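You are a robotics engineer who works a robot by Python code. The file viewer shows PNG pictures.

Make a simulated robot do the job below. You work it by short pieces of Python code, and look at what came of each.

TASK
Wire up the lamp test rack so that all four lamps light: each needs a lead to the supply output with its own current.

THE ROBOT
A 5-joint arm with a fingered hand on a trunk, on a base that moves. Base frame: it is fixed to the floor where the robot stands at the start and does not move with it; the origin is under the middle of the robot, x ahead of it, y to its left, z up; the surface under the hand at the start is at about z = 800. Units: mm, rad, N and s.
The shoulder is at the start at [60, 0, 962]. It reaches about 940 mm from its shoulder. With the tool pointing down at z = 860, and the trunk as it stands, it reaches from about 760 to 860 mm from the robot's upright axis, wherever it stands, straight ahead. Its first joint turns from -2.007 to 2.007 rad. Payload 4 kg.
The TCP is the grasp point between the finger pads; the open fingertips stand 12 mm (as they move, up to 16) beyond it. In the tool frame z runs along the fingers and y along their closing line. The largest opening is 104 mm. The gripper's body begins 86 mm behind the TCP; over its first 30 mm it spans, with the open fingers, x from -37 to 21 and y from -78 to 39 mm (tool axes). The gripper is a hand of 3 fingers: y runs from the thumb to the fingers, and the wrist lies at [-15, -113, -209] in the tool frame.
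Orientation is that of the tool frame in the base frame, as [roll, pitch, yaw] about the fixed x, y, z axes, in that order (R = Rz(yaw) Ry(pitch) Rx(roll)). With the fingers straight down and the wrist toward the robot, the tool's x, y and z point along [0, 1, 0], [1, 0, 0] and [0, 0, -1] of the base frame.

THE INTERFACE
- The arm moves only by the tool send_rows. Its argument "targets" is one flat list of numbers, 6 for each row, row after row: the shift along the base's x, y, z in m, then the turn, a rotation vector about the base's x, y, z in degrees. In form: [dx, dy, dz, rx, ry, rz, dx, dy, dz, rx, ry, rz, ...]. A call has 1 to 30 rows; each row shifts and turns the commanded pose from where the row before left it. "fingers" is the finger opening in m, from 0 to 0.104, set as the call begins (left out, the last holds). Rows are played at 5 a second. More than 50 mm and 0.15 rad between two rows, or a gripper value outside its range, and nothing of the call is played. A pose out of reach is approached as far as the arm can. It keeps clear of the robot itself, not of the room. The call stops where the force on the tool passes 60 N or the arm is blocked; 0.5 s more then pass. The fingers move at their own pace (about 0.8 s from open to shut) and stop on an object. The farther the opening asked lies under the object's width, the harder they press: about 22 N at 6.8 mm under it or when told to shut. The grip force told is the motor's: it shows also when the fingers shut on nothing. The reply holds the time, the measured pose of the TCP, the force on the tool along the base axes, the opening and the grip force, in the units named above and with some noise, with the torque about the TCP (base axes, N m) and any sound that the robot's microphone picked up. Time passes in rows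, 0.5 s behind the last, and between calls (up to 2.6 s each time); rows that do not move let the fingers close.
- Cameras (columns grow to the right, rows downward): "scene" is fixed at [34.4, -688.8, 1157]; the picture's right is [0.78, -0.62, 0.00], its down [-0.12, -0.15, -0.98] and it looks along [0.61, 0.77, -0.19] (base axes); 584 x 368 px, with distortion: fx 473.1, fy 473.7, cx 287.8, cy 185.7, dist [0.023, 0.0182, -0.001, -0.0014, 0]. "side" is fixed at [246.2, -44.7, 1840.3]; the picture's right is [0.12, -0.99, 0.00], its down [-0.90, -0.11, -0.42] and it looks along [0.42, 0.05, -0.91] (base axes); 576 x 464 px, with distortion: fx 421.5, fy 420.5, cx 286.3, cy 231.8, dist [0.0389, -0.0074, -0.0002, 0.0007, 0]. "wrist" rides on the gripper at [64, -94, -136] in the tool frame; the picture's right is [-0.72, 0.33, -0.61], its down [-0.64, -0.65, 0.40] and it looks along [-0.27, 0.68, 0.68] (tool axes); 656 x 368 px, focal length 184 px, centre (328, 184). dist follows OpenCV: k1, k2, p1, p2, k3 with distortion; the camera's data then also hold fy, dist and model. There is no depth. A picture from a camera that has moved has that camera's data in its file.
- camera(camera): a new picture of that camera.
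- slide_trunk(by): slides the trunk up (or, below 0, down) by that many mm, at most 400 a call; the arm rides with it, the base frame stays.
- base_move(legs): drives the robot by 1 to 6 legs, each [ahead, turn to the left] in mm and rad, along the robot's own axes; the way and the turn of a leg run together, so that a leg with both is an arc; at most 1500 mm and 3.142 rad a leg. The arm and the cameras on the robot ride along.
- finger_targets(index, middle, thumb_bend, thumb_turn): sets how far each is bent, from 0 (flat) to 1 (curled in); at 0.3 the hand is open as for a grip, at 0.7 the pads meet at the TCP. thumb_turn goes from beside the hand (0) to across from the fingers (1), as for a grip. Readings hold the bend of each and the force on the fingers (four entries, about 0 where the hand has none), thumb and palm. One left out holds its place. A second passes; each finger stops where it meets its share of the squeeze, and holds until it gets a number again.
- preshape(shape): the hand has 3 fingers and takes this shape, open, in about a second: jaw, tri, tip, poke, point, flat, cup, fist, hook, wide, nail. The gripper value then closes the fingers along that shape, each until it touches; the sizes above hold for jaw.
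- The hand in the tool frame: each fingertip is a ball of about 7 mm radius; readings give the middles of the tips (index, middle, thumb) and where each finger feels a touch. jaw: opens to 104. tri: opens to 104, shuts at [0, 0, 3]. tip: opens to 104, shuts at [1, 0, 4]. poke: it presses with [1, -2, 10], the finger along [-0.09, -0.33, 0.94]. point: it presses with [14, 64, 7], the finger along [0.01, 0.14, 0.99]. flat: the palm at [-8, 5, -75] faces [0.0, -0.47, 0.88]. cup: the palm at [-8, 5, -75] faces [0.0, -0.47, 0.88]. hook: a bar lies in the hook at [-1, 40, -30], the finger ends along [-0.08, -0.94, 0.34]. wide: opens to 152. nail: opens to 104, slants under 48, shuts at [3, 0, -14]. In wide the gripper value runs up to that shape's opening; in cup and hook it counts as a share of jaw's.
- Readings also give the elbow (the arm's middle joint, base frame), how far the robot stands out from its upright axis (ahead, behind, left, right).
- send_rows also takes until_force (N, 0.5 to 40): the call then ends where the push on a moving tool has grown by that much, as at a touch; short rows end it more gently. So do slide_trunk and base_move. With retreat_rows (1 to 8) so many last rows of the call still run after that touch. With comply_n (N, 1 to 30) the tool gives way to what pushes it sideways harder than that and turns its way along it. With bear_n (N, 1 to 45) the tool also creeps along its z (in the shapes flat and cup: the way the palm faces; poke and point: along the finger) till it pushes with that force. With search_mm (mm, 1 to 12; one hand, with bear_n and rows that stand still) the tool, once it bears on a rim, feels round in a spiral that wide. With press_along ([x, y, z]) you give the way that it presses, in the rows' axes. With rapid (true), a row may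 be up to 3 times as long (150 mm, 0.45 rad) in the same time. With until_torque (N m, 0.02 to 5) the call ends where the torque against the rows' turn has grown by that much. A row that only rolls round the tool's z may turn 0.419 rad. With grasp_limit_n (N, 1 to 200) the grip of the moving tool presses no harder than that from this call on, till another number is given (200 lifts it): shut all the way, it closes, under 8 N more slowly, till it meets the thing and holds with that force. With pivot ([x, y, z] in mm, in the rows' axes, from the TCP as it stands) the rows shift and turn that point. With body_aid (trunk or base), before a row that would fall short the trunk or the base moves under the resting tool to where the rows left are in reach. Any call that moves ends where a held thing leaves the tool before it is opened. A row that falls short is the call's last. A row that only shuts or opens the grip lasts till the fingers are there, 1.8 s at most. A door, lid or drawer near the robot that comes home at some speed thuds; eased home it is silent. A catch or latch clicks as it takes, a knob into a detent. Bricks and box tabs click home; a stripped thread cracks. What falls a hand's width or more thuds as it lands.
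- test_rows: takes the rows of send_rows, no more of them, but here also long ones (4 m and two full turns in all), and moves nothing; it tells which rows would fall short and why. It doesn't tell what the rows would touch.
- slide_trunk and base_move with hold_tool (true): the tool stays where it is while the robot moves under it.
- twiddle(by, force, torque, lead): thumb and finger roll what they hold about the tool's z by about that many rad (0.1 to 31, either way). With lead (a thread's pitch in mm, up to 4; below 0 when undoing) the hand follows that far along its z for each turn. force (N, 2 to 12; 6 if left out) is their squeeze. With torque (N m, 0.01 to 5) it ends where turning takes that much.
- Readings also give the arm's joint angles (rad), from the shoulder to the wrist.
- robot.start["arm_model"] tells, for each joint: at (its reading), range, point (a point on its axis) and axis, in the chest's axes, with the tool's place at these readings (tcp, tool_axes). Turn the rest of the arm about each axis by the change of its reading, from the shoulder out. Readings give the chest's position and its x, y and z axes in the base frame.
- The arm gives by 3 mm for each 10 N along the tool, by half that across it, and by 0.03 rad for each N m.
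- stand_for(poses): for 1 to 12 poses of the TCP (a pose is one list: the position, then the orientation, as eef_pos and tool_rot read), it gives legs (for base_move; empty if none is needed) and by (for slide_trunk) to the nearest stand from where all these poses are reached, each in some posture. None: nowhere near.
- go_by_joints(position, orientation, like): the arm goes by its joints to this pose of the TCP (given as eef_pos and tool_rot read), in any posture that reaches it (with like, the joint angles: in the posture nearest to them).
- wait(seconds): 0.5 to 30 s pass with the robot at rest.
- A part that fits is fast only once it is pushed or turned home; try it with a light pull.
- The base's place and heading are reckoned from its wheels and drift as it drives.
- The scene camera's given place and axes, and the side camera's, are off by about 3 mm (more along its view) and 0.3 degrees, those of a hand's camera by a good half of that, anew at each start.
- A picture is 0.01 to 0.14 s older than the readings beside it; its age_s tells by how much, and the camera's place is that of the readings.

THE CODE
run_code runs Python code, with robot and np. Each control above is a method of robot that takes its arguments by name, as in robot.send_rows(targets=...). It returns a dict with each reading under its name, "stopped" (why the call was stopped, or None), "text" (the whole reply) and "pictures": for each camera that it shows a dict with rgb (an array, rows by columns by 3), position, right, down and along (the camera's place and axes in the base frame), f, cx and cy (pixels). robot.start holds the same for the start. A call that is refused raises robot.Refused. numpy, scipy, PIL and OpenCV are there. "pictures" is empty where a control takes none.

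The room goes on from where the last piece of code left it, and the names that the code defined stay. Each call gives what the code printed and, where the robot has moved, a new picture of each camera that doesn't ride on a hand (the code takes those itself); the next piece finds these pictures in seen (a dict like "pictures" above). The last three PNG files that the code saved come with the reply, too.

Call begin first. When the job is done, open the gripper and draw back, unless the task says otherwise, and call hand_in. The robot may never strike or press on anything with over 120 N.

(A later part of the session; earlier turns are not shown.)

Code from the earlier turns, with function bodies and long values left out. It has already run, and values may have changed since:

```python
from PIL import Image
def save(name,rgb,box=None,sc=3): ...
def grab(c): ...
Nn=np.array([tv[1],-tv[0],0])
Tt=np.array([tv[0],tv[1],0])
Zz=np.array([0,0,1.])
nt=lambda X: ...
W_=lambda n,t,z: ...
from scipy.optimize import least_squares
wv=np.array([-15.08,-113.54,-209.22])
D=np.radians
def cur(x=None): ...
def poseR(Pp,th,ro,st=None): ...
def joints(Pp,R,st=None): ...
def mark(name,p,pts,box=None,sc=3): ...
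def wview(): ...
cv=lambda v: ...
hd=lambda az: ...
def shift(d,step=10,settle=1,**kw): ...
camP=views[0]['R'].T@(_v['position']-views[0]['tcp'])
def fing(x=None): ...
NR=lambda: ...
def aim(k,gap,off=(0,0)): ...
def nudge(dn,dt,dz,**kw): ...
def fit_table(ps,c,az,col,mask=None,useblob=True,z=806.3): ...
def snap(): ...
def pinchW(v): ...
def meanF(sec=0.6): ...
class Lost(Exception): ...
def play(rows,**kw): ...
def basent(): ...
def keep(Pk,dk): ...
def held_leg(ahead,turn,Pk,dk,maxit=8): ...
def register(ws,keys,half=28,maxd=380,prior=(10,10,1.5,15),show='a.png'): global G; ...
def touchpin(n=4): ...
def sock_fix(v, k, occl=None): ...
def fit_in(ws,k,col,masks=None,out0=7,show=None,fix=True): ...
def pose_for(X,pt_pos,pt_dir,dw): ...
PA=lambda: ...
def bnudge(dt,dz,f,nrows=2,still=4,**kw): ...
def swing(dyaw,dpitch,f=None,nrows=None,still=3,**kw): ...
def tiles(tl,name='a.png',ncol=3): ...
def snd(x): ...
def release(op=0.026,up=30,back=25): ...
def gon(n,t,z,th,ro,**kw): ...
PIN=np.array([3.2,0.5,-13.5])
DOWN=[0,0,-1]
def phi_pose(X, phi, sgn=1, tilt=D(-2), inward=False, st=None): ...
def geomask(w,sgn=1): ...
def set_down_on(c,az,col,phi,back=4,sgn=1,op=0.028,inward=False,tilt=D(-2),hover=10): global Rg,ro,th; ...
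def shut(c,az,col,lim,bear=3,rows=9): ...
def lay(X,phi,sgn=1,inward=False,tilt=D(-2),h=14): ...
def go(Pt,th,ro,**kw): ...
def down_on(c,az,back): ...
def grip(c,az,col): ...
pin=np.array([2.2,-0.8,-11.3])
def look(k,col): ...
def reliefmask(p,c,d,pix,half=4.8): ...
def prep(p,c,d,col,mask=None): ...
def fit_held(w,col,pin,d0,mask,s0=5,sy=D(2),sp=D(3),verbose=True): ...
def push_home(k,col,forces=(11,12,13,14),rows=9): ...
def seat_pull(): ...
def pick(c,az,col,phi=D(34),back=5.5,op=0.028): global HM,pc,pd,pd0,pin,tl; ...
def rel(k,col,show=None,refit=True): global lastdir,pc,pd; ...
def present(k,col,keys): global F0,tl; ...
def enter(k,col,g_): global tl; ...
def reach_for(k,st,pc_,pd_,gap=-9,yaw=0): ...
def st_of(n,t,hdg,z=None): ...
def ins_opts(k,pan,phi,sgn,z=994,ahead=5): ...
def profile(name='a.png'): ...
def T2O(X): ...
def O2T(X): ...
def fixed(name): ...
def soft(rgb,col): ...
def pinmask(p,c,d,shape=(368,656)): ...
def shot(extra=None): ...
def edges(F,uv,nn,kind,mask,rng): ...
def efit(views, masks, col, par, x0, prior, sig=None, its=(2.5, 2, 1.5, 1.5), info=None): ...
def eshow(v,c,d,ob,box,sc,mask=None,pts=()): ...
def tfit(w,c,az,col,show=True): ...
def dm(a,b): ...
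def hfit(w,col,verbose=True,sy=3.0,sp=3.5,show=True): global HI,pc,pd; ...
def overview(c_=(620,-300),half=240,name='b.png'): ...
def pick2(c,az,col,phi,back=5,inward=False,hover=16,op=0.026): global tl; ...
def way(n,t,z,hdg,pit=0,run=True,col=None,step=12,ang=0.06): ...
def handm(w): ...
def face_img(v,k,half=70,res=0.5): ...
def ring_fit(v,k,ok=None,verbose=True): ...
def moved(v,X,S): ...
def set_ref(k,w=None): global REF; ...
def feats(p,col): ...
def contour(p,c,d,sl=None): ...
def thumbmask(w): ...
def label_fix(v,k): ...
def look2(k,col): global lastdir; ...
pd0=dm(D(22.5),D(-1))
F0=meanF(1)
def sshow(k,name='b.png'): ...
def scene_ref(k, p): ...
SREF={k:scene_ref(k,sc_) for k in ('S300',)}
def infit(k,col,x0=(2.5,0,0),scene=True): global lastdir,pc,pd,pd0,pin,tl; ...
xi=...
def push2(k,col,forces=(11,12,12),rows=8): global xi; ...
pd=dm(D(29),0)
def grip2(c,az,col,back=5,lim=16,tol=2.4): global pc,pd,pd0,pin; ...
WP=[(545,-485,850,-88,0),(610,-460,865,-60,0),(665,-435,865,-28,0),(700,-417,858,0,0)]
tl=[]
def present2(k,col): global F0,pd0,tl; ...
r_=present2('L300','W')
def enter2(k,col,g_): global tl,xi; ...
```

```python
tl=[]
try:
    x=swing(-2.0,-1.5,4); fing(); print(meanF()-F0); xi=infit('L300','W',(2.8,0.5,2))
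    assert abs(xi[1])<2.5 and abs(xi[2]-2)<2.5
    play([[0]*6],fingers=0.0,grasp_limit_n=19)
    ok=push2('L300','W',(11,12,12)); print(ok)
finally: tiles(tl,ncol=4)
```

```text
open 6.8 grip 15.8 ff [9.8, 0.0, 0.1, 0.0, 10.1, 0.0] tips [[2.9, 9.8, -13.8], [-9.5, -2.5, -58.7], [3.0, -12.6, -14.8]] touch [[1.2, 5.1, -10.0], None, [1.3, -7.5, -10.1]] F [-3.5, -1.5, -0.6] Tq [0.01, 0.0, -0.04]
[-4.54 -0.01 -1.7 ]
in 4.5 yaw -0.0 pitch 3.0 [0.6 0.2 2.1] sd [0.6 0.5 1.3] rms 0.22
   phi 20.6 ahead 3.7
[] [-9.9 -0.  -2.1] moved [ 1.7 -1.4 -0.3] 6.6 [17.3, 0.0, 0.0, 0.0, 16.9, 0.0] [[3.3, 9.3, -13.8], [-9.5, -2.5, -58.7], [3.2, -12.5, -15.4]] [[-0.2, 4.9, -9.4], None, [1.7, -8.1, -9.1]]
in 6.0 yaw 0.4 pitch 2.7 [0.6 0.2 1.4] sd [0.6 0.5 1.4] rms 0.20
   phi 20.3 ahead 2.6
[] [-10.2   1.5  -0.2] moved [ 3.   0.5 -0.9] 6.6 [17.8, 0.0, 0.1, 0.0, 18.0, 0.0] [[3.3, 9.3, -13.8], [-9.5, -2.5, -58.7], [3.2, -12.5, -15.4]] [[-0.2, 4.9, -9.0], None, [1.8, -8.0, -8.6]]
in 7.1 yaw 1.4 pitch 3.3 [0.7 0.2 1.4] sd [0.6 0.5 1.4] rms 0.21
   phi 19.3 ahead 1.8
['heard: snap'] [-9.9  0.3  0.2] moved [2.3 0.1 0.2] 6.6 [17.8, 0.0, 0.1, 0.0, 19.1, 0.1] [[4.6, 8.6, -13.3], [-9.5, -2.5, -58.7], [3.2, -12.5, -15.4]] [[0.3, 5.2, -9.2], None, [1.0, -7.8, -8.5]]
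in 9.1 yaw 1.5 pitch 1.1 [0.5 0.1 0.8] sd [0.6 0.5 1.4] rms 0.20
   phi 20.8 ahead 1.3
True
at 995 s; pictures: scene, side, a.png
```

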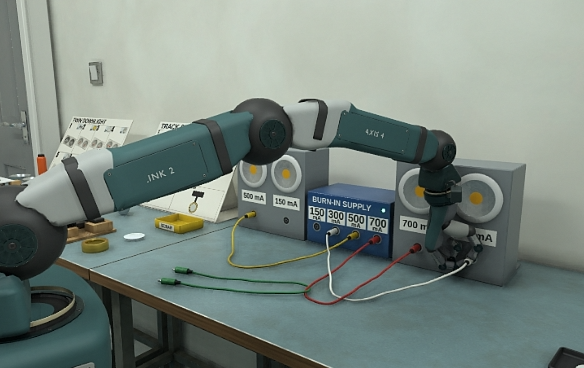

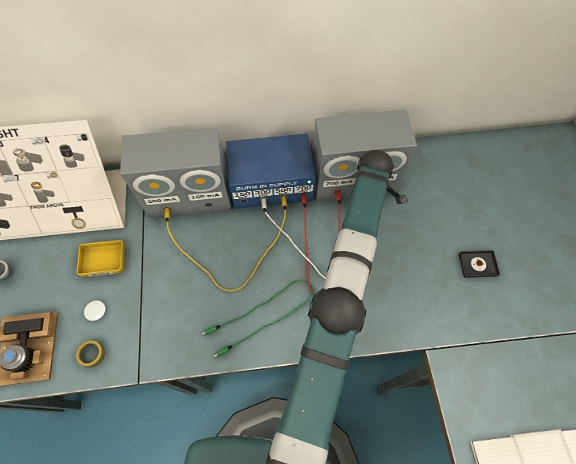

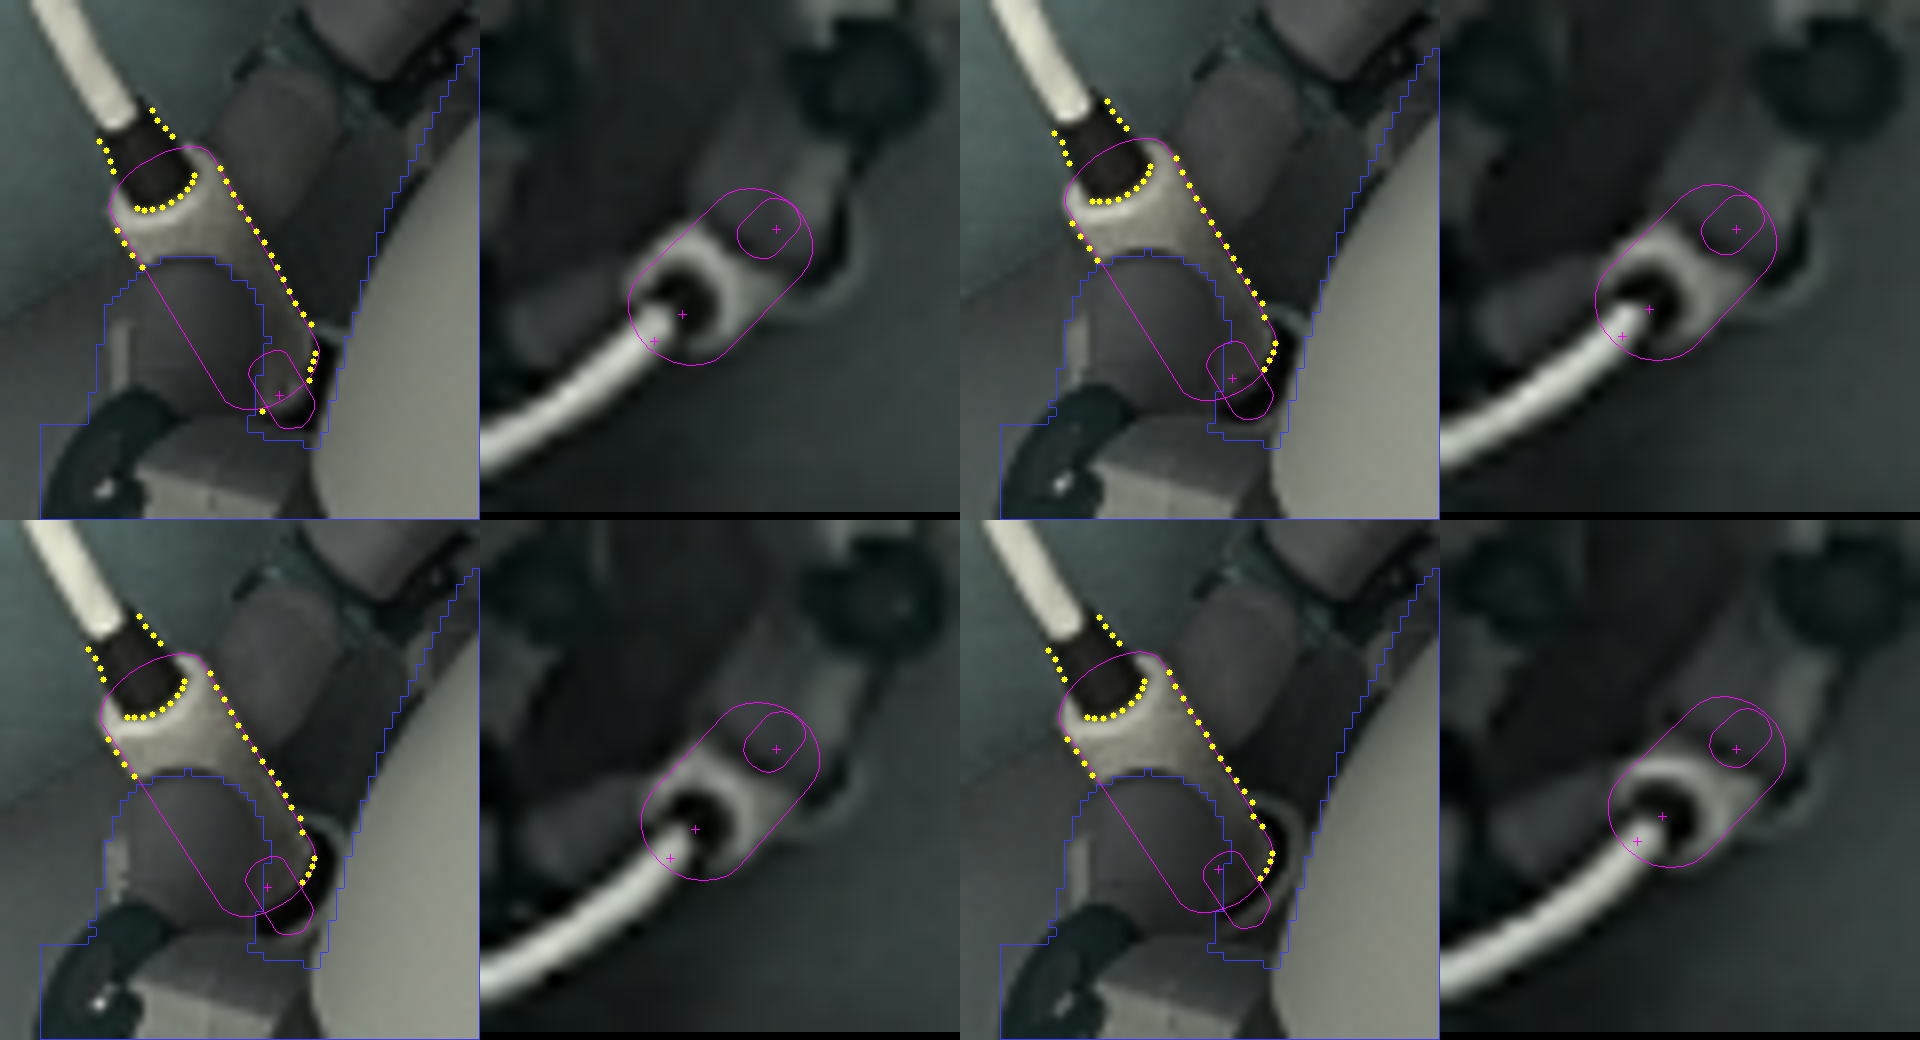

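```python
seat_pull(); release(op=0.021,up=26); shift(-NR()*50+Zz*60,step=15,settle=2)
gon(620,-200,1000,150,-90)
w=wview(); save('a.png',w['rgb'],sc=2); overview((580,-80),260); save('c.png',grab('scene')['rgb'],(140,130,540,330),3.5)
```

```text
seat [] [-9.89 -2.49  1.2 ]
pull [ 3.35 -1.04  0.6 ] hand moved [-1.78 -1.84  0.3 ] []
go err [-1.14 -0.43 -1.3 ] [0.4 0.1] F [0.3, 0.8, 0.7]
at 1013 s; pictures: scene, side, a.png, b.png, c.png
```

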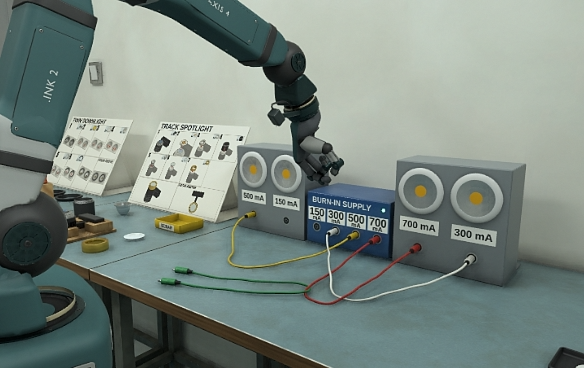

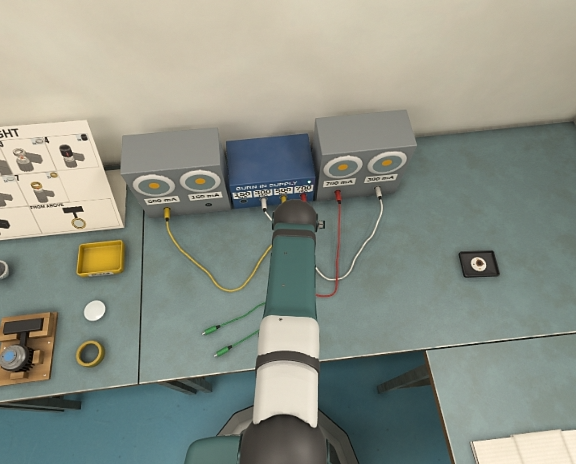

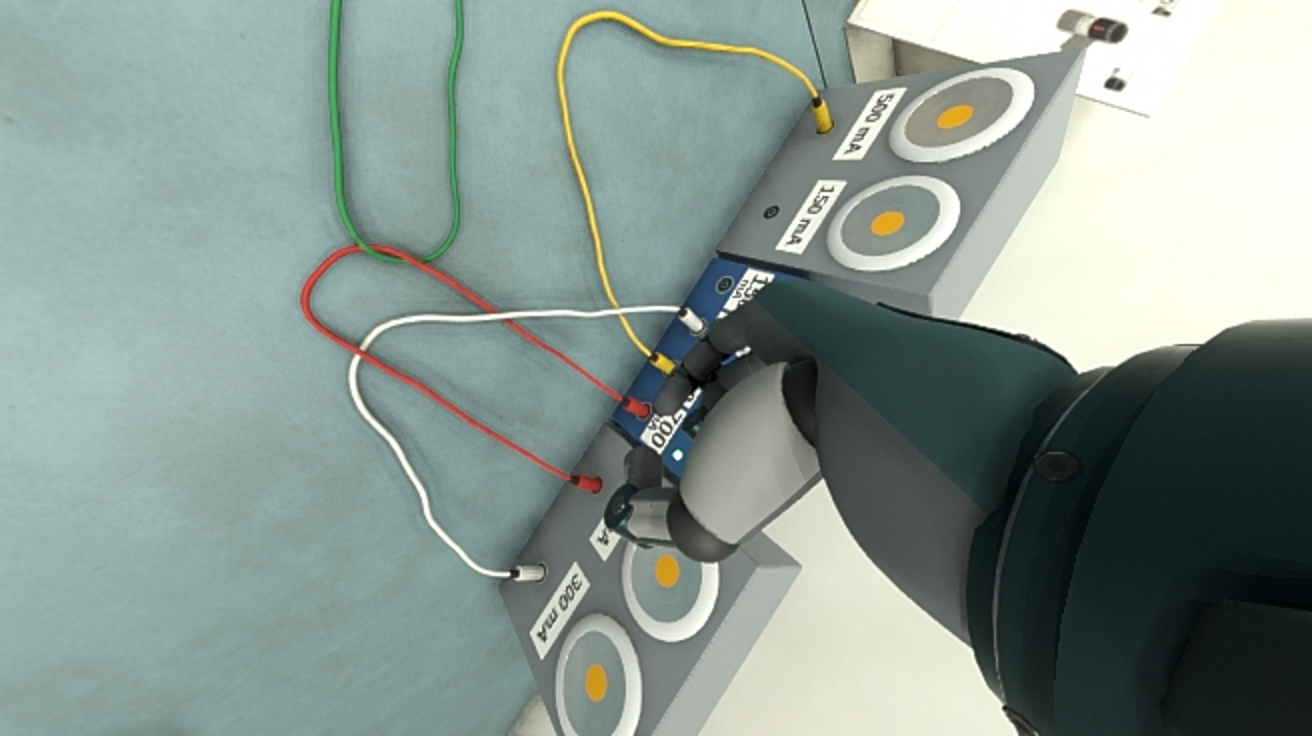

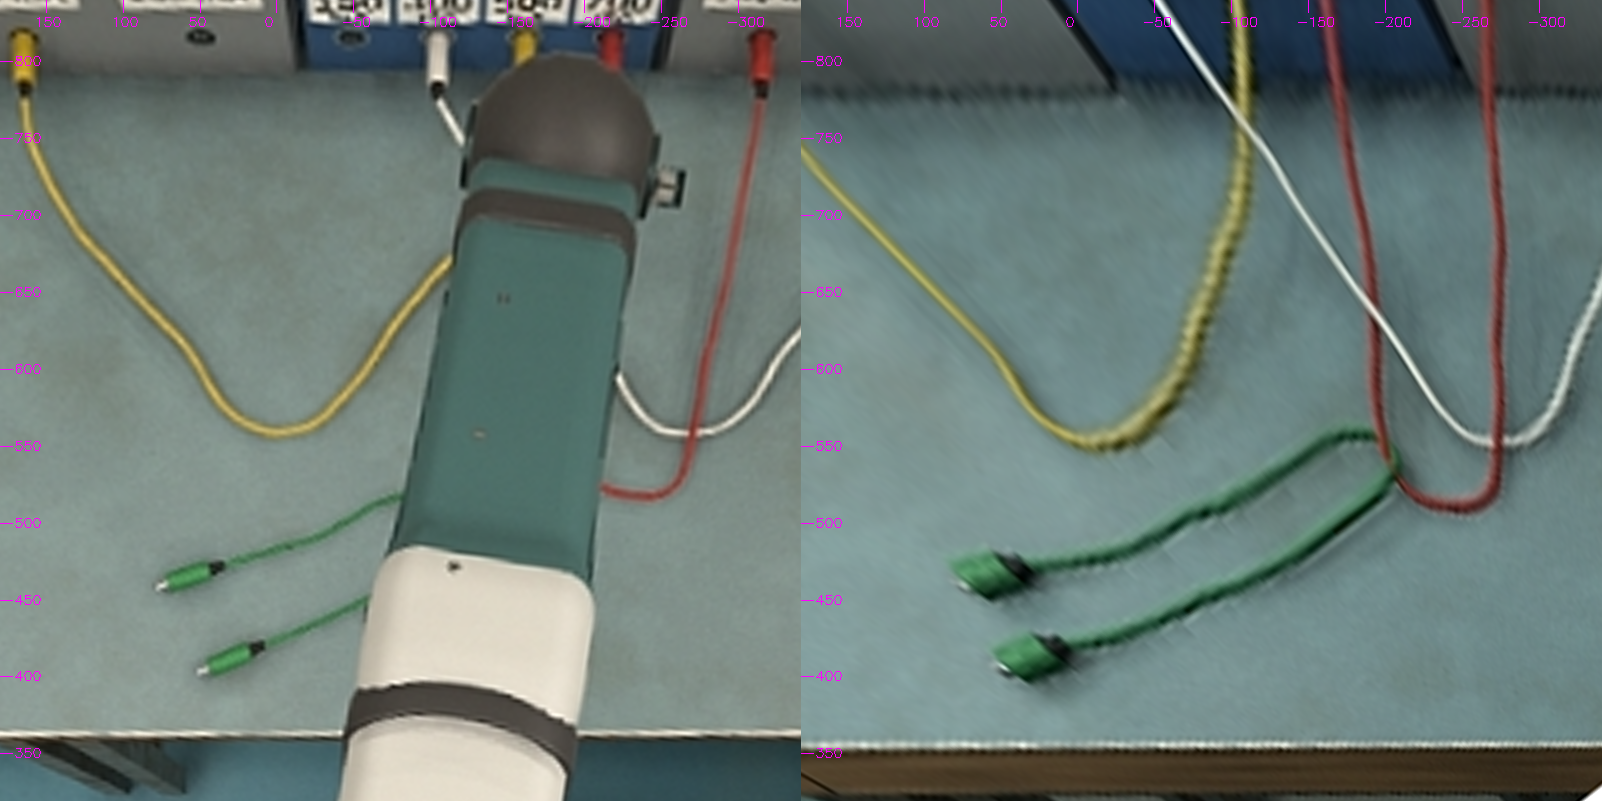

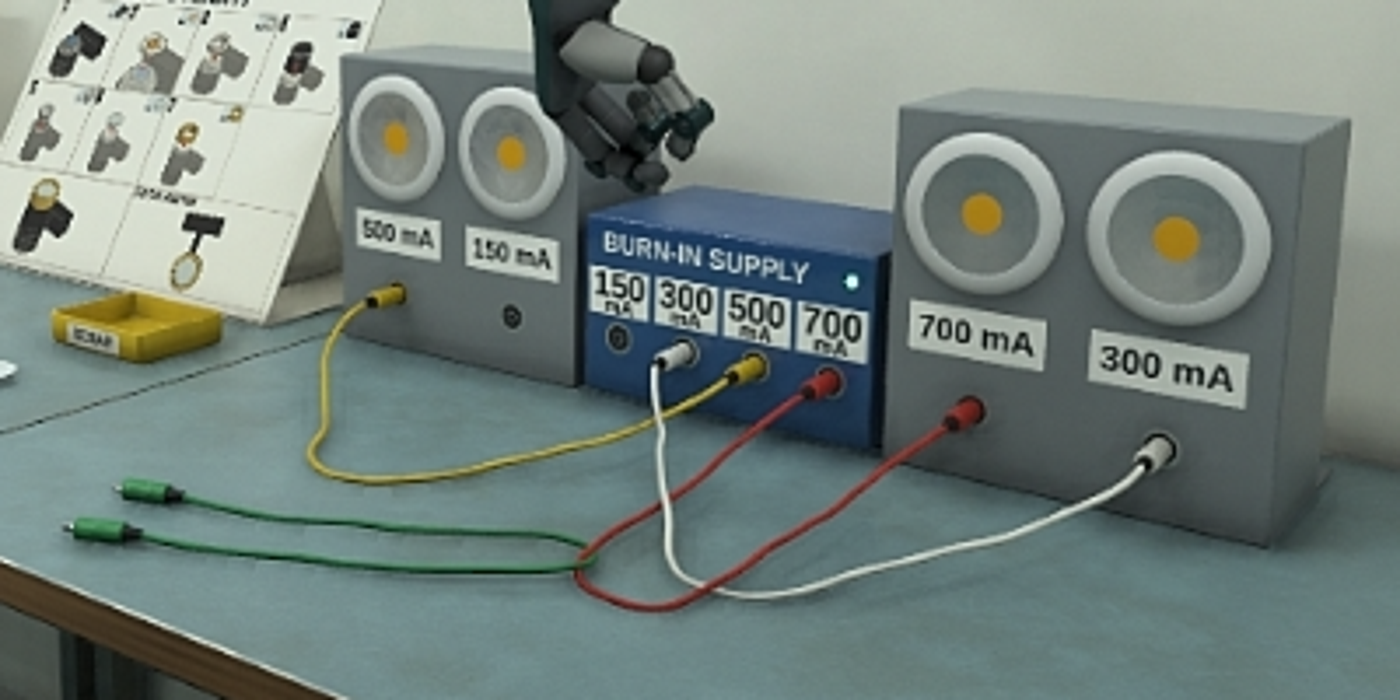

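```python
print([ (j.get('range') if isinstance(j,dict) else j) for j in robot.start['arm_model'].get('joints',[])] if isinstance(robot.start['arm_model'],dict) else robot.start['arm_model'])
sd_=fixed('side'); sc_=fixed('scene')
cG1,aG1=fit_table([sd_],W_(465,57,806),D(108),'G'); cG2,aG2=fit_table([sd_],W_(411,33,806),D(110),'G')
def lev(X,phi,x0,tilt=D(-2)):
    pt=dm(phi,0); Pp=np.array(X,float)
    for i in range(3):
        o=least_squares(lambda x:[(poseR(Pp,x[0],x[1])@pt)[2],poseR(Pp,x[0],x[1])[2,1]+np.sin(tilt)],x0); assert o.cost<1e-9
        R=poseR(Pp,*o.x); Pp=X-R@PIN
    d=R@pt; return Pp,o.x[0],o.x[1],R,np.arctan2(d@Tt,d@Nn)
for cc_ in (cG1,cG2):
  for ph in (-4,-7,-12,-18):
    Pp,th,ro,R,a=lev(T2O(cc_),D(ph),[D(217),D(-170)]); print(ph,np.degrees([th,ro,a]).round(1),joints(Pp,R)[0].round(2),round(joints(Pp,R)[1]),'cam',nt(Pp+R@camP).round(),'wrist',nt(Pp+R@wv).round())
for X in (W_(690,-10,806.3),W_(680,20,806.3)):
    Pp,th,ro,R,a=phi_pose(X,D(32),-1); print(np.degrees([th,ro,a]).round(1),joints(Pp,R)[0].round(2),'cam',nt(Pp+R@camP).round())
```

```text
[]
G n,t,z [465.04  55.92 806.3 ] az 107.4 rms 0.082
G n,t,z [411.45  29.64 806.3 ] az 114.1 rms 0.072
-4 [ 219.2 -173.7  109. ] [-0.69  0.66  1.76  1.4  -3.03] 501 cam [557.  38. 929.] wrist [552. 125. 996.]
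-7 [ 219.5 -169.   105.5] [-0.7   0.67  1.75  1.41 -2.95] 503 cam [554.  38. 931.] wrist [554. 129. 994.]
-12 [ 220.6 -161.4   99.9] [-0.7   0.69  1.72  1.43 -2.82] 509 cam [550.  39. 935.] wrist [557. 134. 990.]
-18 [ 222.4 -152.8   93.7] [-0.71  0.73  1.69  1.47 -2.67] 518 cam [546.  42. 938.] wrist [564. 141. 983.]
-4 [ 219.2 -173.7  108.5] [-0.68  0.54  1.99  1.29 -3.03] 441 cam [503.  10. 929.] wrist [500.  98. 996.]
-7 [ 219.5 -169.   105.1] [-0.69  0.55  1.98  1.3  -2.95] 444 cam [500.  10. 931.] wrist [501. 101. 994.]
-12 [ 220.6 -161.4   99.6] [-0.7   0.57  1.96  1.32 -2.82] 449 cam [496.  12. 935.] wrist [504. 107. 990.]
-18 [ 222.4 -152.8   93.4] [-0.7   0.61  1.92  1.35 -2.67] 458 cam [493.  15. 938.] wrist [511. 114. 983.]
[131.  -44.6 -48.8] [-0.4   0.6   1.95 -0.27 -0.78] cam [542.  15. 874.]
[131.  -44.6 -45.8] [-0.45  0.59  1.98 -0.28 -0.78] cam [531.  37. 874.]
at 1013 s; pictures: none, as the robot has not moved
```

```python
am=robot.start['arm_model']; print({k:(v.get('range') if isinstance(v,dict) else v) for k,v in am.items()})
pd=dm(D(26),0); pc=PIN+pd*4
play([[0]*6]*2,fingers=0.007)
REFS={}
for k in ('S150','L150'):
    Pp,th,ro,R=aim(k,60,(55,22))
    if k=='S150': go(Pp+Zz*70-NR()*20,th,ro,step=20)
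    go(Pp,th,ro,step=12,settle=2)
    wr=set_ref(k); REFS[k]=REF; Image.open('b.png').save('a.png' if k=='S150' else 'c.png')
shift(-NR()*70+Zz*120,step=20)
gon(600,-120,1020,170,-130)
sc_=fixed('scene')
for k in ('S150','L150'): SREF[k]=scene_ref(k,sc_)
```

```text
{'at': [0.61209, 0.50702, 0.0, 0.66672, 0.0, 1.32209, -0.00995], 'range': [[-1.95477, 1.95477], [-0.31416, 2.70526], [0.0, 0.0], [0.03491, 2.56563], [0.0, 0.0], [-2.00713, 2.00713], [-3.00197, 3.00197]], 'point': [[60.0, 0.0, -99.9], [60.0, 0.0, 0.1], [100.4, -28.4, 89.1], [221.6, -113.4, 278.6], [295.4, -165.3, 357.0], [477.4, -293.0, 450.2], [511.9, -317.2, 394.3]], 'axis': [[0.0, 0.0, -1.0], [0.5746, 0.8185, 0.0], [0.0, 0.0, 0.0], [0.5746, 0.8185, 0.0], [0.0, 0.0, 0.0], [0.5746, 0.8185, 0.0], [0.4926, -0.3458, -0.7986]], 'slides': [False, False, False, False, False, False, False], 'tcp': [578.7, -346.1, 240.9], 'tool_axes': [[0.5681, 0.823, -0.0059], [0.823, -0.5681, 0.0], [-0.0034, -0.0049, -1.0]]}
go err [2.45 0.04 0.14] [-0.21 -0.2 ] F [0.3, -0.6, 0.1]
go err [-0.56  2.22 -0.46] [-0.1   0.09] F [-0.1, 0.5, -0.1]
ring S150 [-0.01  1.37 -0.23] r 8.74 rms 0.11
ring S150 [ 0. -0. -0.] r 8.74 rms 0.11
go err [-0.6   0.42 -1.08] [0.05 0.01] F [-0.6, 0.0, 0.3]
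ring L150 [-0.    0.6   0.34] r 8.70 rms 0.08
ring L150 [-0.  0. -0.] r 8.71 rms 0.08
go err [ 1.96  1.64 -0.1 ] [-0.29  0.4 ] F [0.3, -0.6, -0.6]
scene sees S150 off by [0.26 2.89]
scene sees L150 off by [0.41 3.09]
at 1027 s; pictures: scene, side, a.png, b.png, c.png
```

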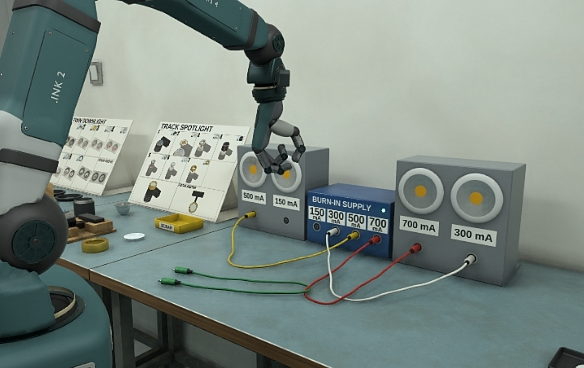

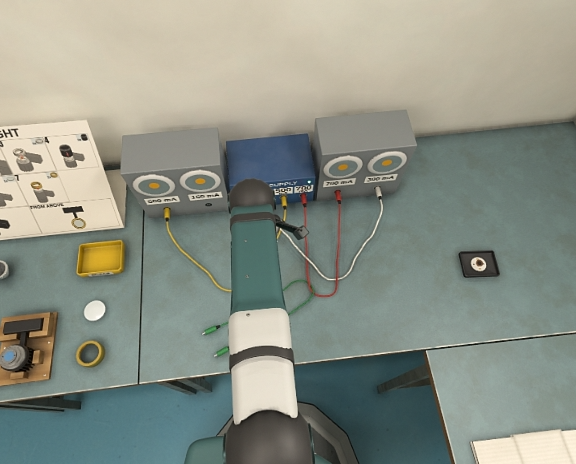

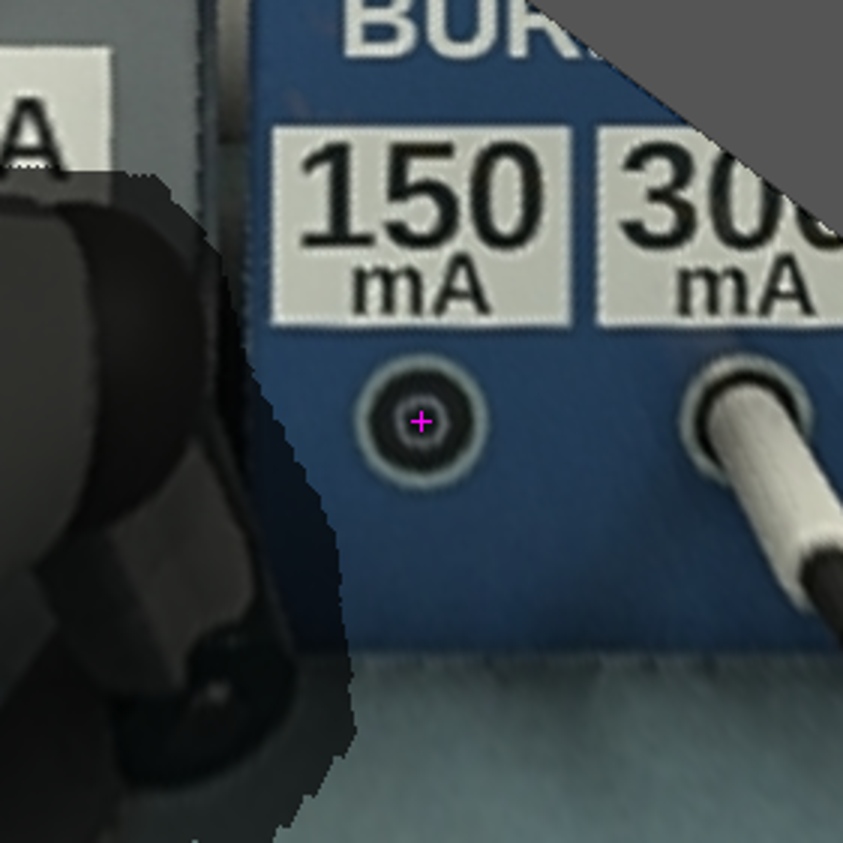

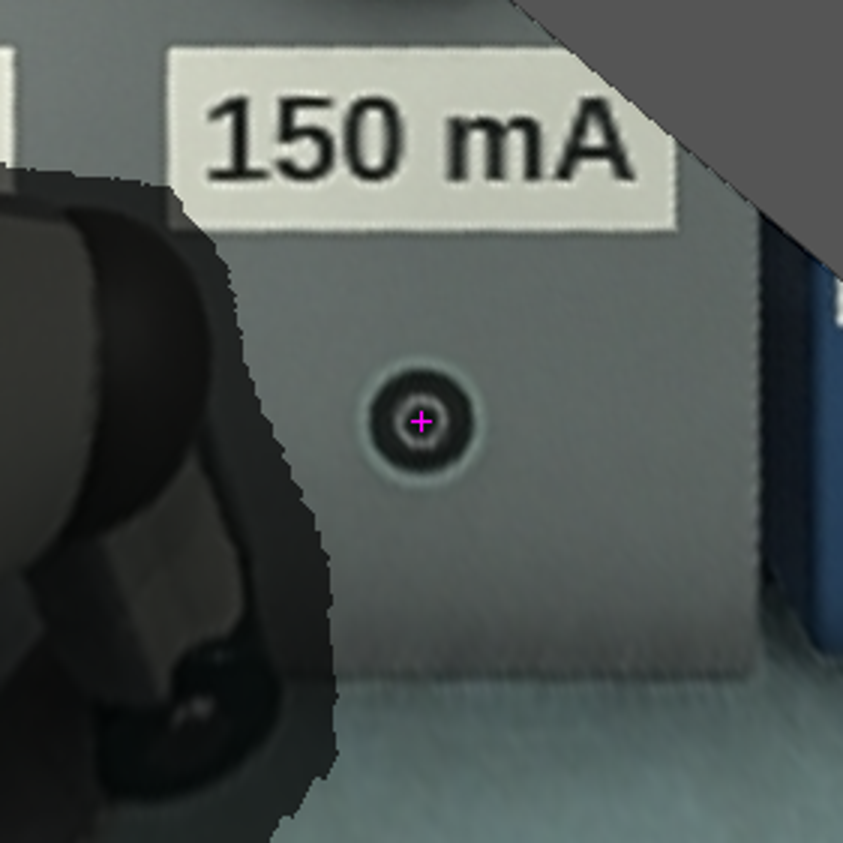

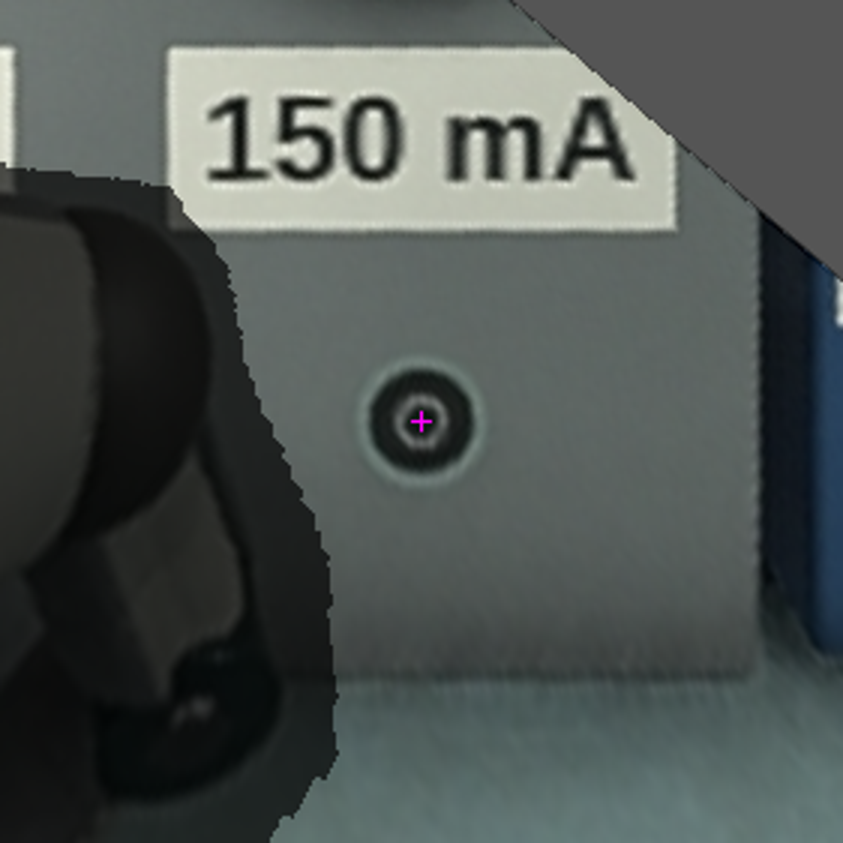

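```python
play([[0]*6]*2,fingers=0.025,grasp_limit_n=200)
c,az=T2O(cG1),aG1
Pg,th,ro,Rg,azh=lev(c-5*hd(az),D(-9),[D(217),D(-168)]); print(np.degrees([th,ro,azh]))
go(Pg+[0,0,130],th,ro,step=20); go(Pg+[0,0,35],th,ro,step=15,settle=2)
w=wview(); v=cv(w); mark('a.png',v,[c,pinchW(v),T2O(cG2)],(160,80,480,330),4)
```

```text
[ 219.88 -165.89  102.49]
go err [-1.45 -0.59 -0.96] [ 0.13 -0.03] F [1.4, 0.2, -0.1]
go err [1.55 0.51 0.64] [ 0.07 -0.03] F [-0.7, -0.2, -0.3]
at 1035 s; pictures: scene, side, a.png
```

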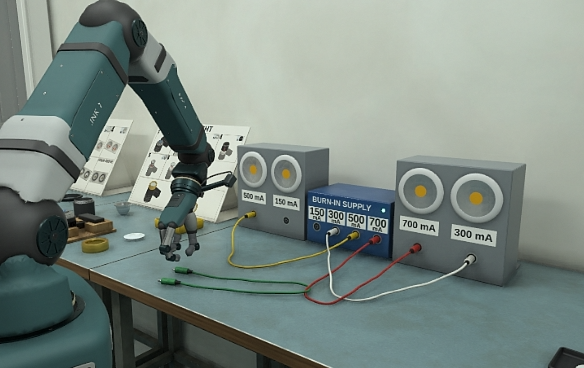

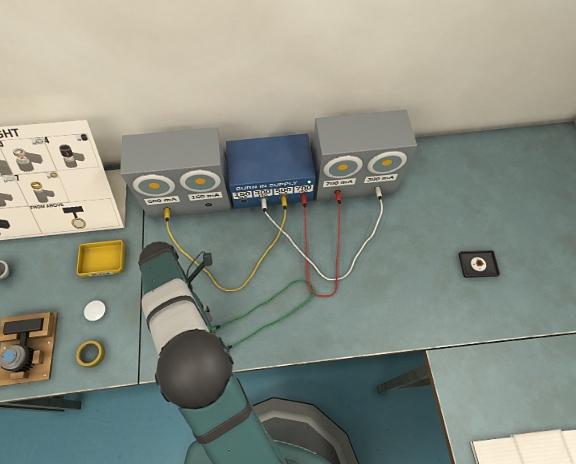

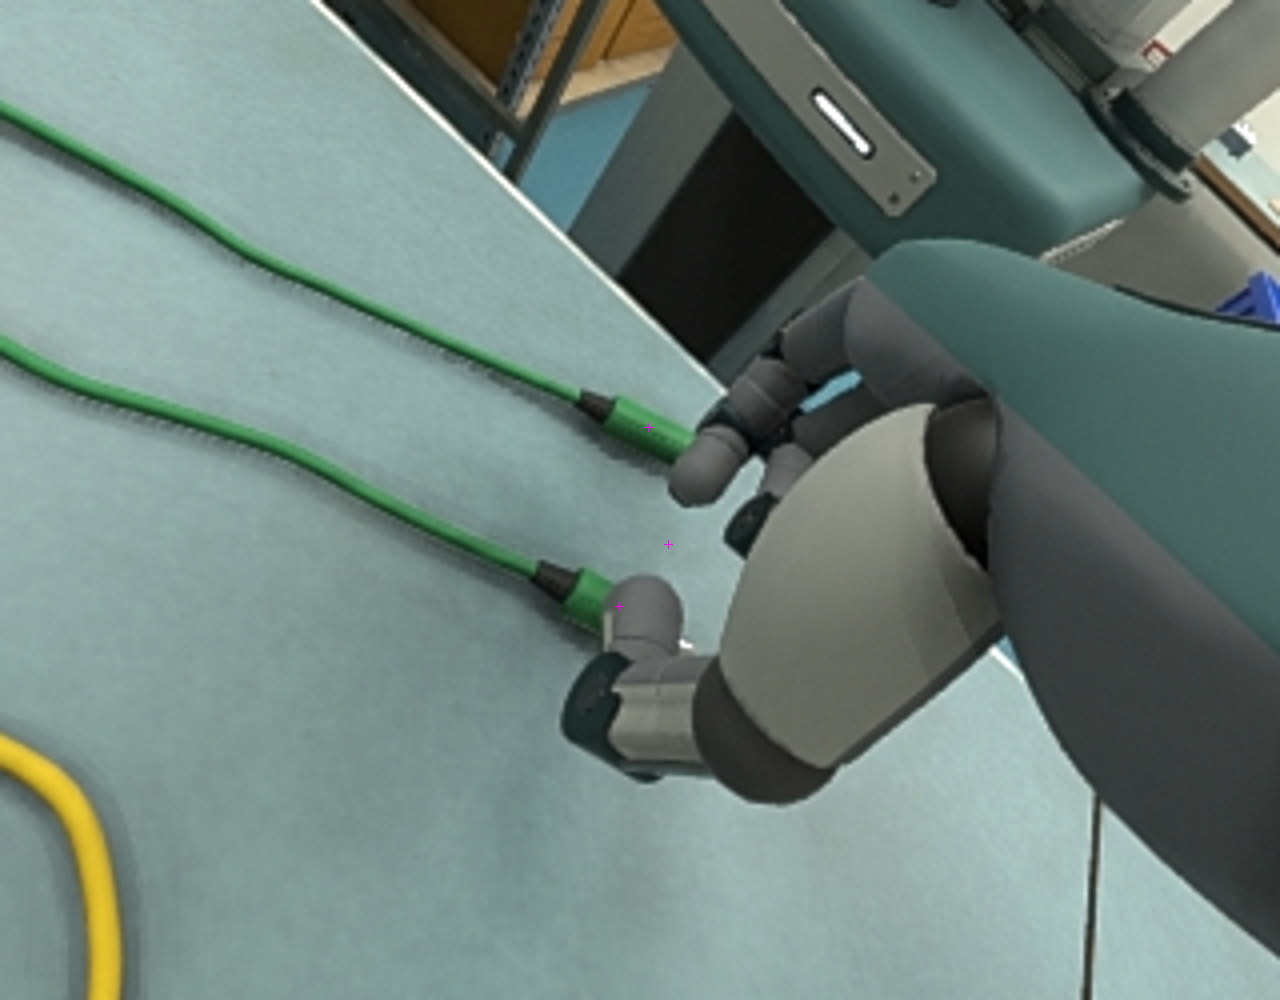

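```python
def pick3(c,az,col,phi,x0,back=5,hover=9,op=0.025):
    global tl
    tl=[]
    try:
        Pg,th,ro,Rg,azh=lev(c-back*hd(az),phi,x0); print('hand heading %.1f plug %.1f'%(np.degrees(azh),np.degrees(az)))
        play([[0]*6]*2,fingers=op,grasp_limit_n=200); go(Pg+[0,0,hover],th,ro,step=8,settle=2); fing()
        c,az,_,_,v=tfit(wview(),c,az,col)
        d=c-back*hd(az)-pinchW(v); print('centre by',nt(d)); assert np.hypot(*d[:2])<7; shift([d[0],d[1],0])
        shift([0,0,d[2]-3],step=1.5,settle=0,until_force=2.5); fing(); print('pinch z %.1f'%(cur()[0]+cur()[1]@PIN)[2])
        return grip2(c,azh,col,back)
    finally:
        if tl: tiles(tl)
c,az=pick3(c,az,'G',D(-9),[D(217),D(-168)])
```

```text
hand heading 102.5 plug 107.4
go err [-0.05  0.71 -1.46] [0.13 0.08] F [-0.1, 0.2, 0.2]
open 23.8 grip 0.0 ff [0.1, 0.0, 0.1, 0.1, 0.1, 0.0] tips [[1.8, 18.6, -13.3], [-8.7, -3.5, -46.7], [3.4, -20.4, -15.1]] touch None F [-0.1, 0.2, 0.2] Tq [0.01, 0.0, -0.04]
G [451.19  57.61] az 108.3 rms 0.41 | in tool [-3.27 -2.65 -7.16] phi -8.8 yaw 5.8 ahead 5.1
centre by [ 3.22  1.14 -7.4 ]
STOP stopped in row 7: the force on the tool changed by as much as was asked; the commanded pos
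open 24.0 grip 0.1 ff [0.0, 0.1, 0.0, 0.1, 0.8, 0.1] tips [[1.8, 18.6, -13.3], [-8.7, -3.5, -46.7], [3.4, -20.4, -15.1]] touch [None, None, [-1.9, -23.4, -6.1]] F [0.1, 1.6, 0.9] Tq [0.02, -0.02, -0.01]
pinch z 807.4
open 7.6 grip 9.0 ff [9.7, 0.0, 0.0, 0.0, 10.7, 0.0] tips [[4.8, 8.6, -14.0], [-8.7, -3.3, -57.6], [2.8, -13.3, -16.7]] touch [[3.6, 4.8, -13.6], None, [3.2, -8.2, -15.2]] F [-0.3, -0.1, 3.6] Tq [0.02, -0.01, -0.02]
G [450.67  57.3 ] az 107.9 rms 0.40 | in tool [ -1.69   1.2  -15.24] phi -8.8 yaw 5.4 ahead 5.1
STOP stopped in row 3: the force on the tool changed by as much as was asked; the commanded pos
open 7.9 grip 9.1 ff [8.4, 0.0, 0.1, 0.1, 8.5, 0.0] tips [[3.9, 9.7, -13.7], [-8.4, -2.4, -58.0], [3.4, -12.8, -15.9]] touch [[2.9, 4.5, -13.3], None, [3.1, -7.4, -14.6]] F [0.8, -0.8, 3.2] Tq [-0.01, -0.01, 0.03]
G [449.48  56.09] az 109.7 rms 0.36 | in tool [ -1.26   2.32 -14.34] phi -8.9 yaw 7.2 ahead 4.7
STOP stopped in row 3: the force on the tool changed by as much as was asked; the commanded pos
open 6.9 grip 8.7 ff [9.2, 0.0, 0.0, 0.0, 9.5, 0.1] tips [[4.0, 8.9, -12.2], [-8.3, -2.9, -59.2], [2.9, -12.8, -15.7]] touch [[3.6, 6.0, -12.7], None, [3.3, -8.5, -13.4]] F [-0.1, -0.1, 3.3] Tq [-0.02, 0.02, -0.03]
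G [450.85  56.49] az 108.5 rms 0.41 | in tool [ -0.74   1.53 -14.03] phi -8.9 yaw 5.9 ahead 4.1
STOP stopped in row 3: the force on the tool changed by as much as was asked; the commanded pos
open 7.5 grip 8.6 ff [8.7, 0.0, 0.1, 0.0, 8.4, 0.0] tips [[3.8, 9.9, -14.4], [-8.3, -3.2, -57.8], [3.3, -12.6, -16.0]] touch [[3.1, 5.1, -13.0], None, [2.9, -7.6, -15.5]] F [-0.1, -0.8, 3.5] Tq [-0.05, 0.01, 0.01]
G [450.31  55.68] az 108.5 rms 0.39 | in tool [ -1.09   1.86 -14.2 ] phi -8.8 yaw 6.1 ahead 4.5
STOP stopped in row 3: the force on the tool changed by as much as was asked; the commanded pos
Traceback (most recent call last):
  File "code140", line 14, in <module>
    c,az=pick3(c,az,'G',D(-9),[D(217),D(-168)])
         ~~~~~^^^^^^^^^^^^^^^^^^^^^^^^^^^^^^^^^
  File "code140", line 11, in pick3
    return grip2(c,azh,col,back)
  File "code131", line 9, in grip2
    else: raise Lost('no good grip')
          ^^^^^^^^^^^^^^^^^^^^^^^^^^
Lost: no good grip
at 1069 s; pictures: scene, side, a.png
```

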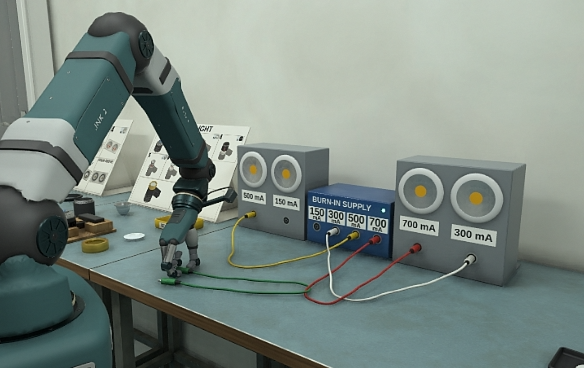

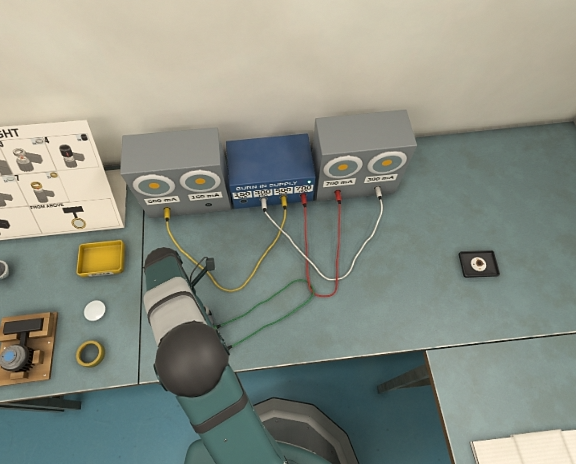

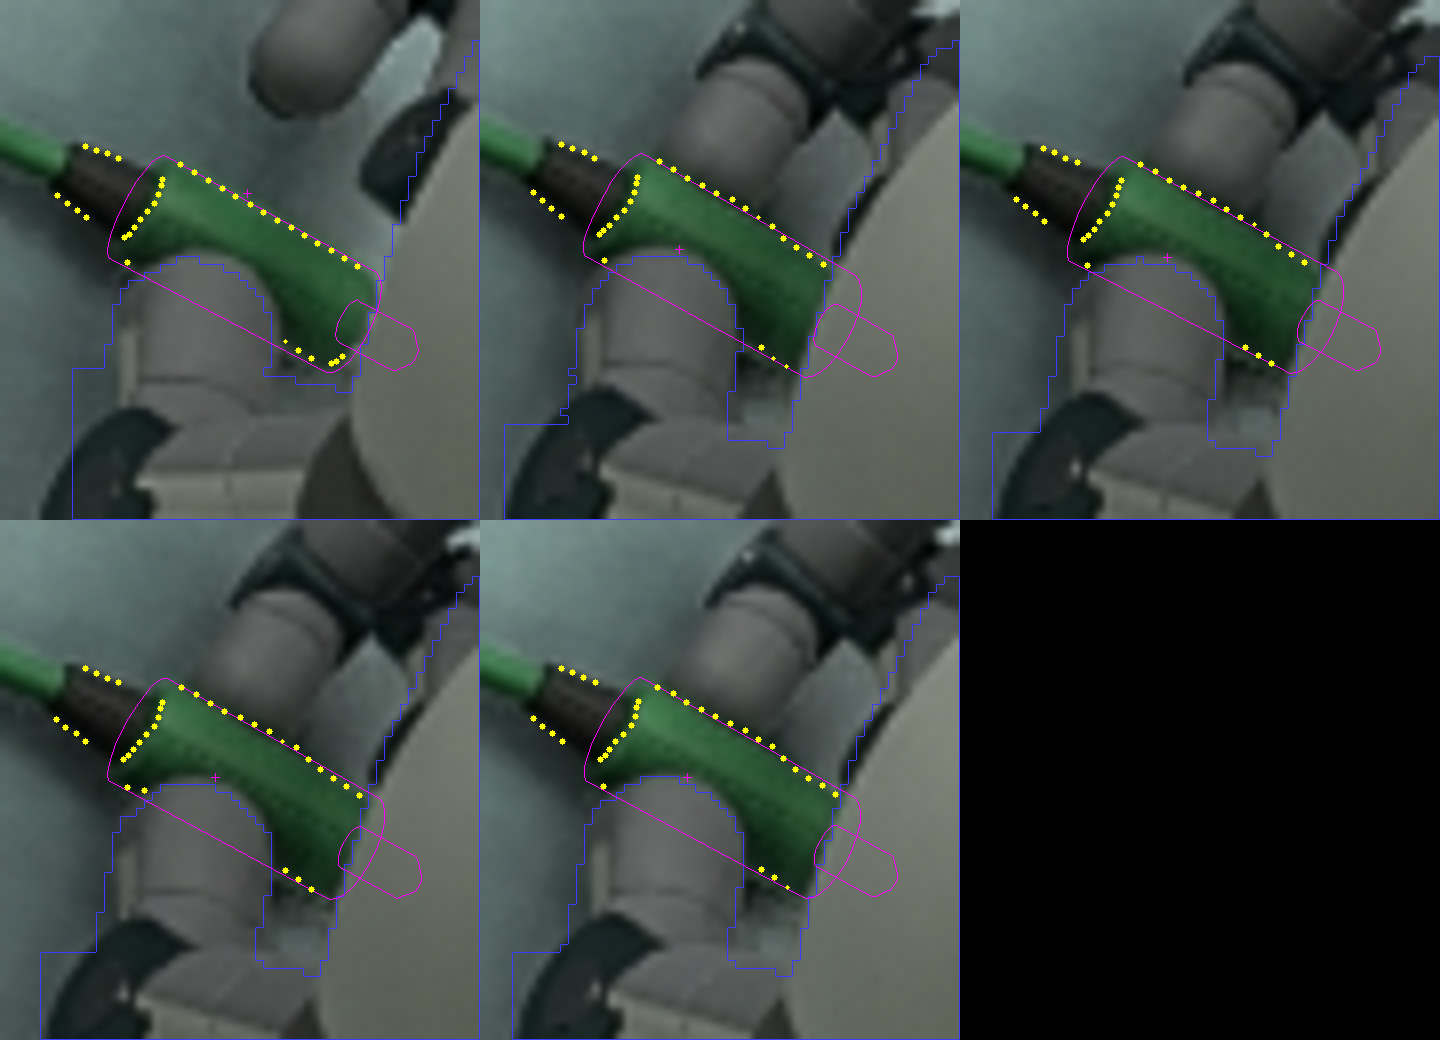

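```python
def grip2(c,az,col,back=5,lim=16,tol=2.4,ytol=0.07):
    global pc,pd,pd0,pin
    for i in range(4):
        x=play([[0]*6]*9,bear_n=3,press_along=DOWN,fingers=0.0,grasp_limit_n=9); fing()
        c,az,pc0,pdt,v=tfit(wview(),c,az,col); e=(pc0-PIN)@pdt-back
        if abs(pdt[1])<ytol and abs(e)<tol: break
        play([[0]*6]*3,fingers=0.022); shift([0,0,3],settle=0); d=hd(az)*e; d[2]=0; shift(d,step=2); shift([0,0,-5],step=1.5,settle=0,until_force=2.5)
    else: raise Lost('no good grip')
    pd0=pdt; pc,pd=pc0,pdt; pinG=pc0-pd0*((pc0-PIN)@pd0)
    shift([0,0,6],step=3,settle=0); play([[0]*6]*2,fingers=0.0,grasp_limit_n=lim); shift([0,0,8],step=4); fing()
    pinT=touchpin(3); pin=(pinG+pinT)/2; print('pin by table',pinG,'by touch',pinT)
    hfit(wview(),col); return c,az
tl=[]
try: c,az=grip2(W_(450.3,55.7,806.3),D(108.5),'G',ytol=0.14,lim=15)
finally: tiles(tl)
def showpath(seq):
    for (n,t,z,th,ro) in seq:
        X=W_(n,t,z); Pp=X.copy()
        for i in range(3): R=poseR(Pp,D(th),D(ro)); Pp=X-R@PIN
        d=R@pd; print((n,t,z,th,ro),'heading %.0f pitch %.0f tilt %.0f'%(np.degrees(np.arctan2(d@Tt,d@Nn)),np.degrees(np.arcsin(d[2])),np.degrees(np.arcsin(-R[2,1]))),joints(Pp,R)[0].round(2),round(joints(Pp,R)[1]),'cam',nt(Pp+R@camP).round(),'wrist',nt(Pp+R@wv).round())
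SEQ=[(470,45,870,212,-160),(530,30,900,190,-135),(590,10,905,168,-105),(650,-5,890,150,-75),(680,-15,850,135,-52),(685,-15,825,131,-44.6)]
showpath(SEQ)
```

```text
open 7.7 grip 8.4 ff [8.2, 0.0, 0.1, 0.0, 7.9, 0.0] tips [[3.9, 10.6, -14.1], [-8.7, -1.9, -59.4], [3.0, -12.5, -15.6]] touch [[3.0, 5.2, -14.1], None, [2.9, -6.8, -15.9]] F [-1.3, -0.6, 2.9] Tq [-0.02, 0.02, -0.03]
G [450.54  54.33] az 109.8 rms 0.42 | in tool [ -1.47   2.22 -14.58] phi -8.8 yaw 7.4 ahead 5.0
open 6.5 grip 15.5 ff [13.2, 0.1, 0.0, 0.0, 13.0, 0.1] tips [[3.9, 8.5, -14.0], [-8.7, -1.9, -59.4], [3.0, -12.5, -15.6]] touch [[3.1, 4.9, -12.7], None, [3.3, -8.0, -13.9]] F [-0.1, 0.1, -0.1] Tq [0.03, -0.01, -0.03]
pin by table [  3.39   1.58 -13.83] by touch [  2.73   0.33 -12.72]
held c [ -1.45   1.45 -13.2 ] phi -6.4 yaw 6.6 tip [-24.4    4.11 -15.79] ahead 4.5 rms 0.41 sd [0.5 0.5 0.7 2.8 1.9]
(470, 45, 870, 212, -160) heading 102 pitch -5 tilt 6 [-0.65  0.52  1.75  1.43 -2.79] 503 cam [ 550.   16. 1010.] wrist [ 556.  108. 1071.]
(530, 30, 900, 190, -135) heading 72 pitch -5 tilt 30 [-0.58  0.4   1.77  1.15 -2.36] 497 cam [ 528.  -16. 1058.] wrist [ 552.   71. 1123.]
(590, 10, 905, 168, -105) heading 38 pitch 12 tilt 39 [-0.51  0.35  1.82  0.75 -1.83] 484 cam [ 507.  -26. 1042.] wrist [ 548.   31. 1127.]
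(650, -5, 890, 150, -75) heading 3 pitch 31 tilt 25 [-0.44  0.41  1.84  0.37 -1.31] 479 cam [522. -11. 993.] wrist [ 557.    1. 1097.]
(680, -15, 850, 135, -52) heading -32 pitch 39 tilt 4 [-0.39  0.49  1.95 -0.08 -0.91] 452 cam [535.   5. 924.] wrist [ 543.  -22. 1031.]
(685, -15, 825, 131, -44.6) heading -42 pitch 38 tilt -2 [-0.39  0.55  1.98 -0.24 -0.78] 444 cam [538.  11. 893.] wrist [536. -26. 997.]
at 1075 s; pictures: scene, side, a.png
```

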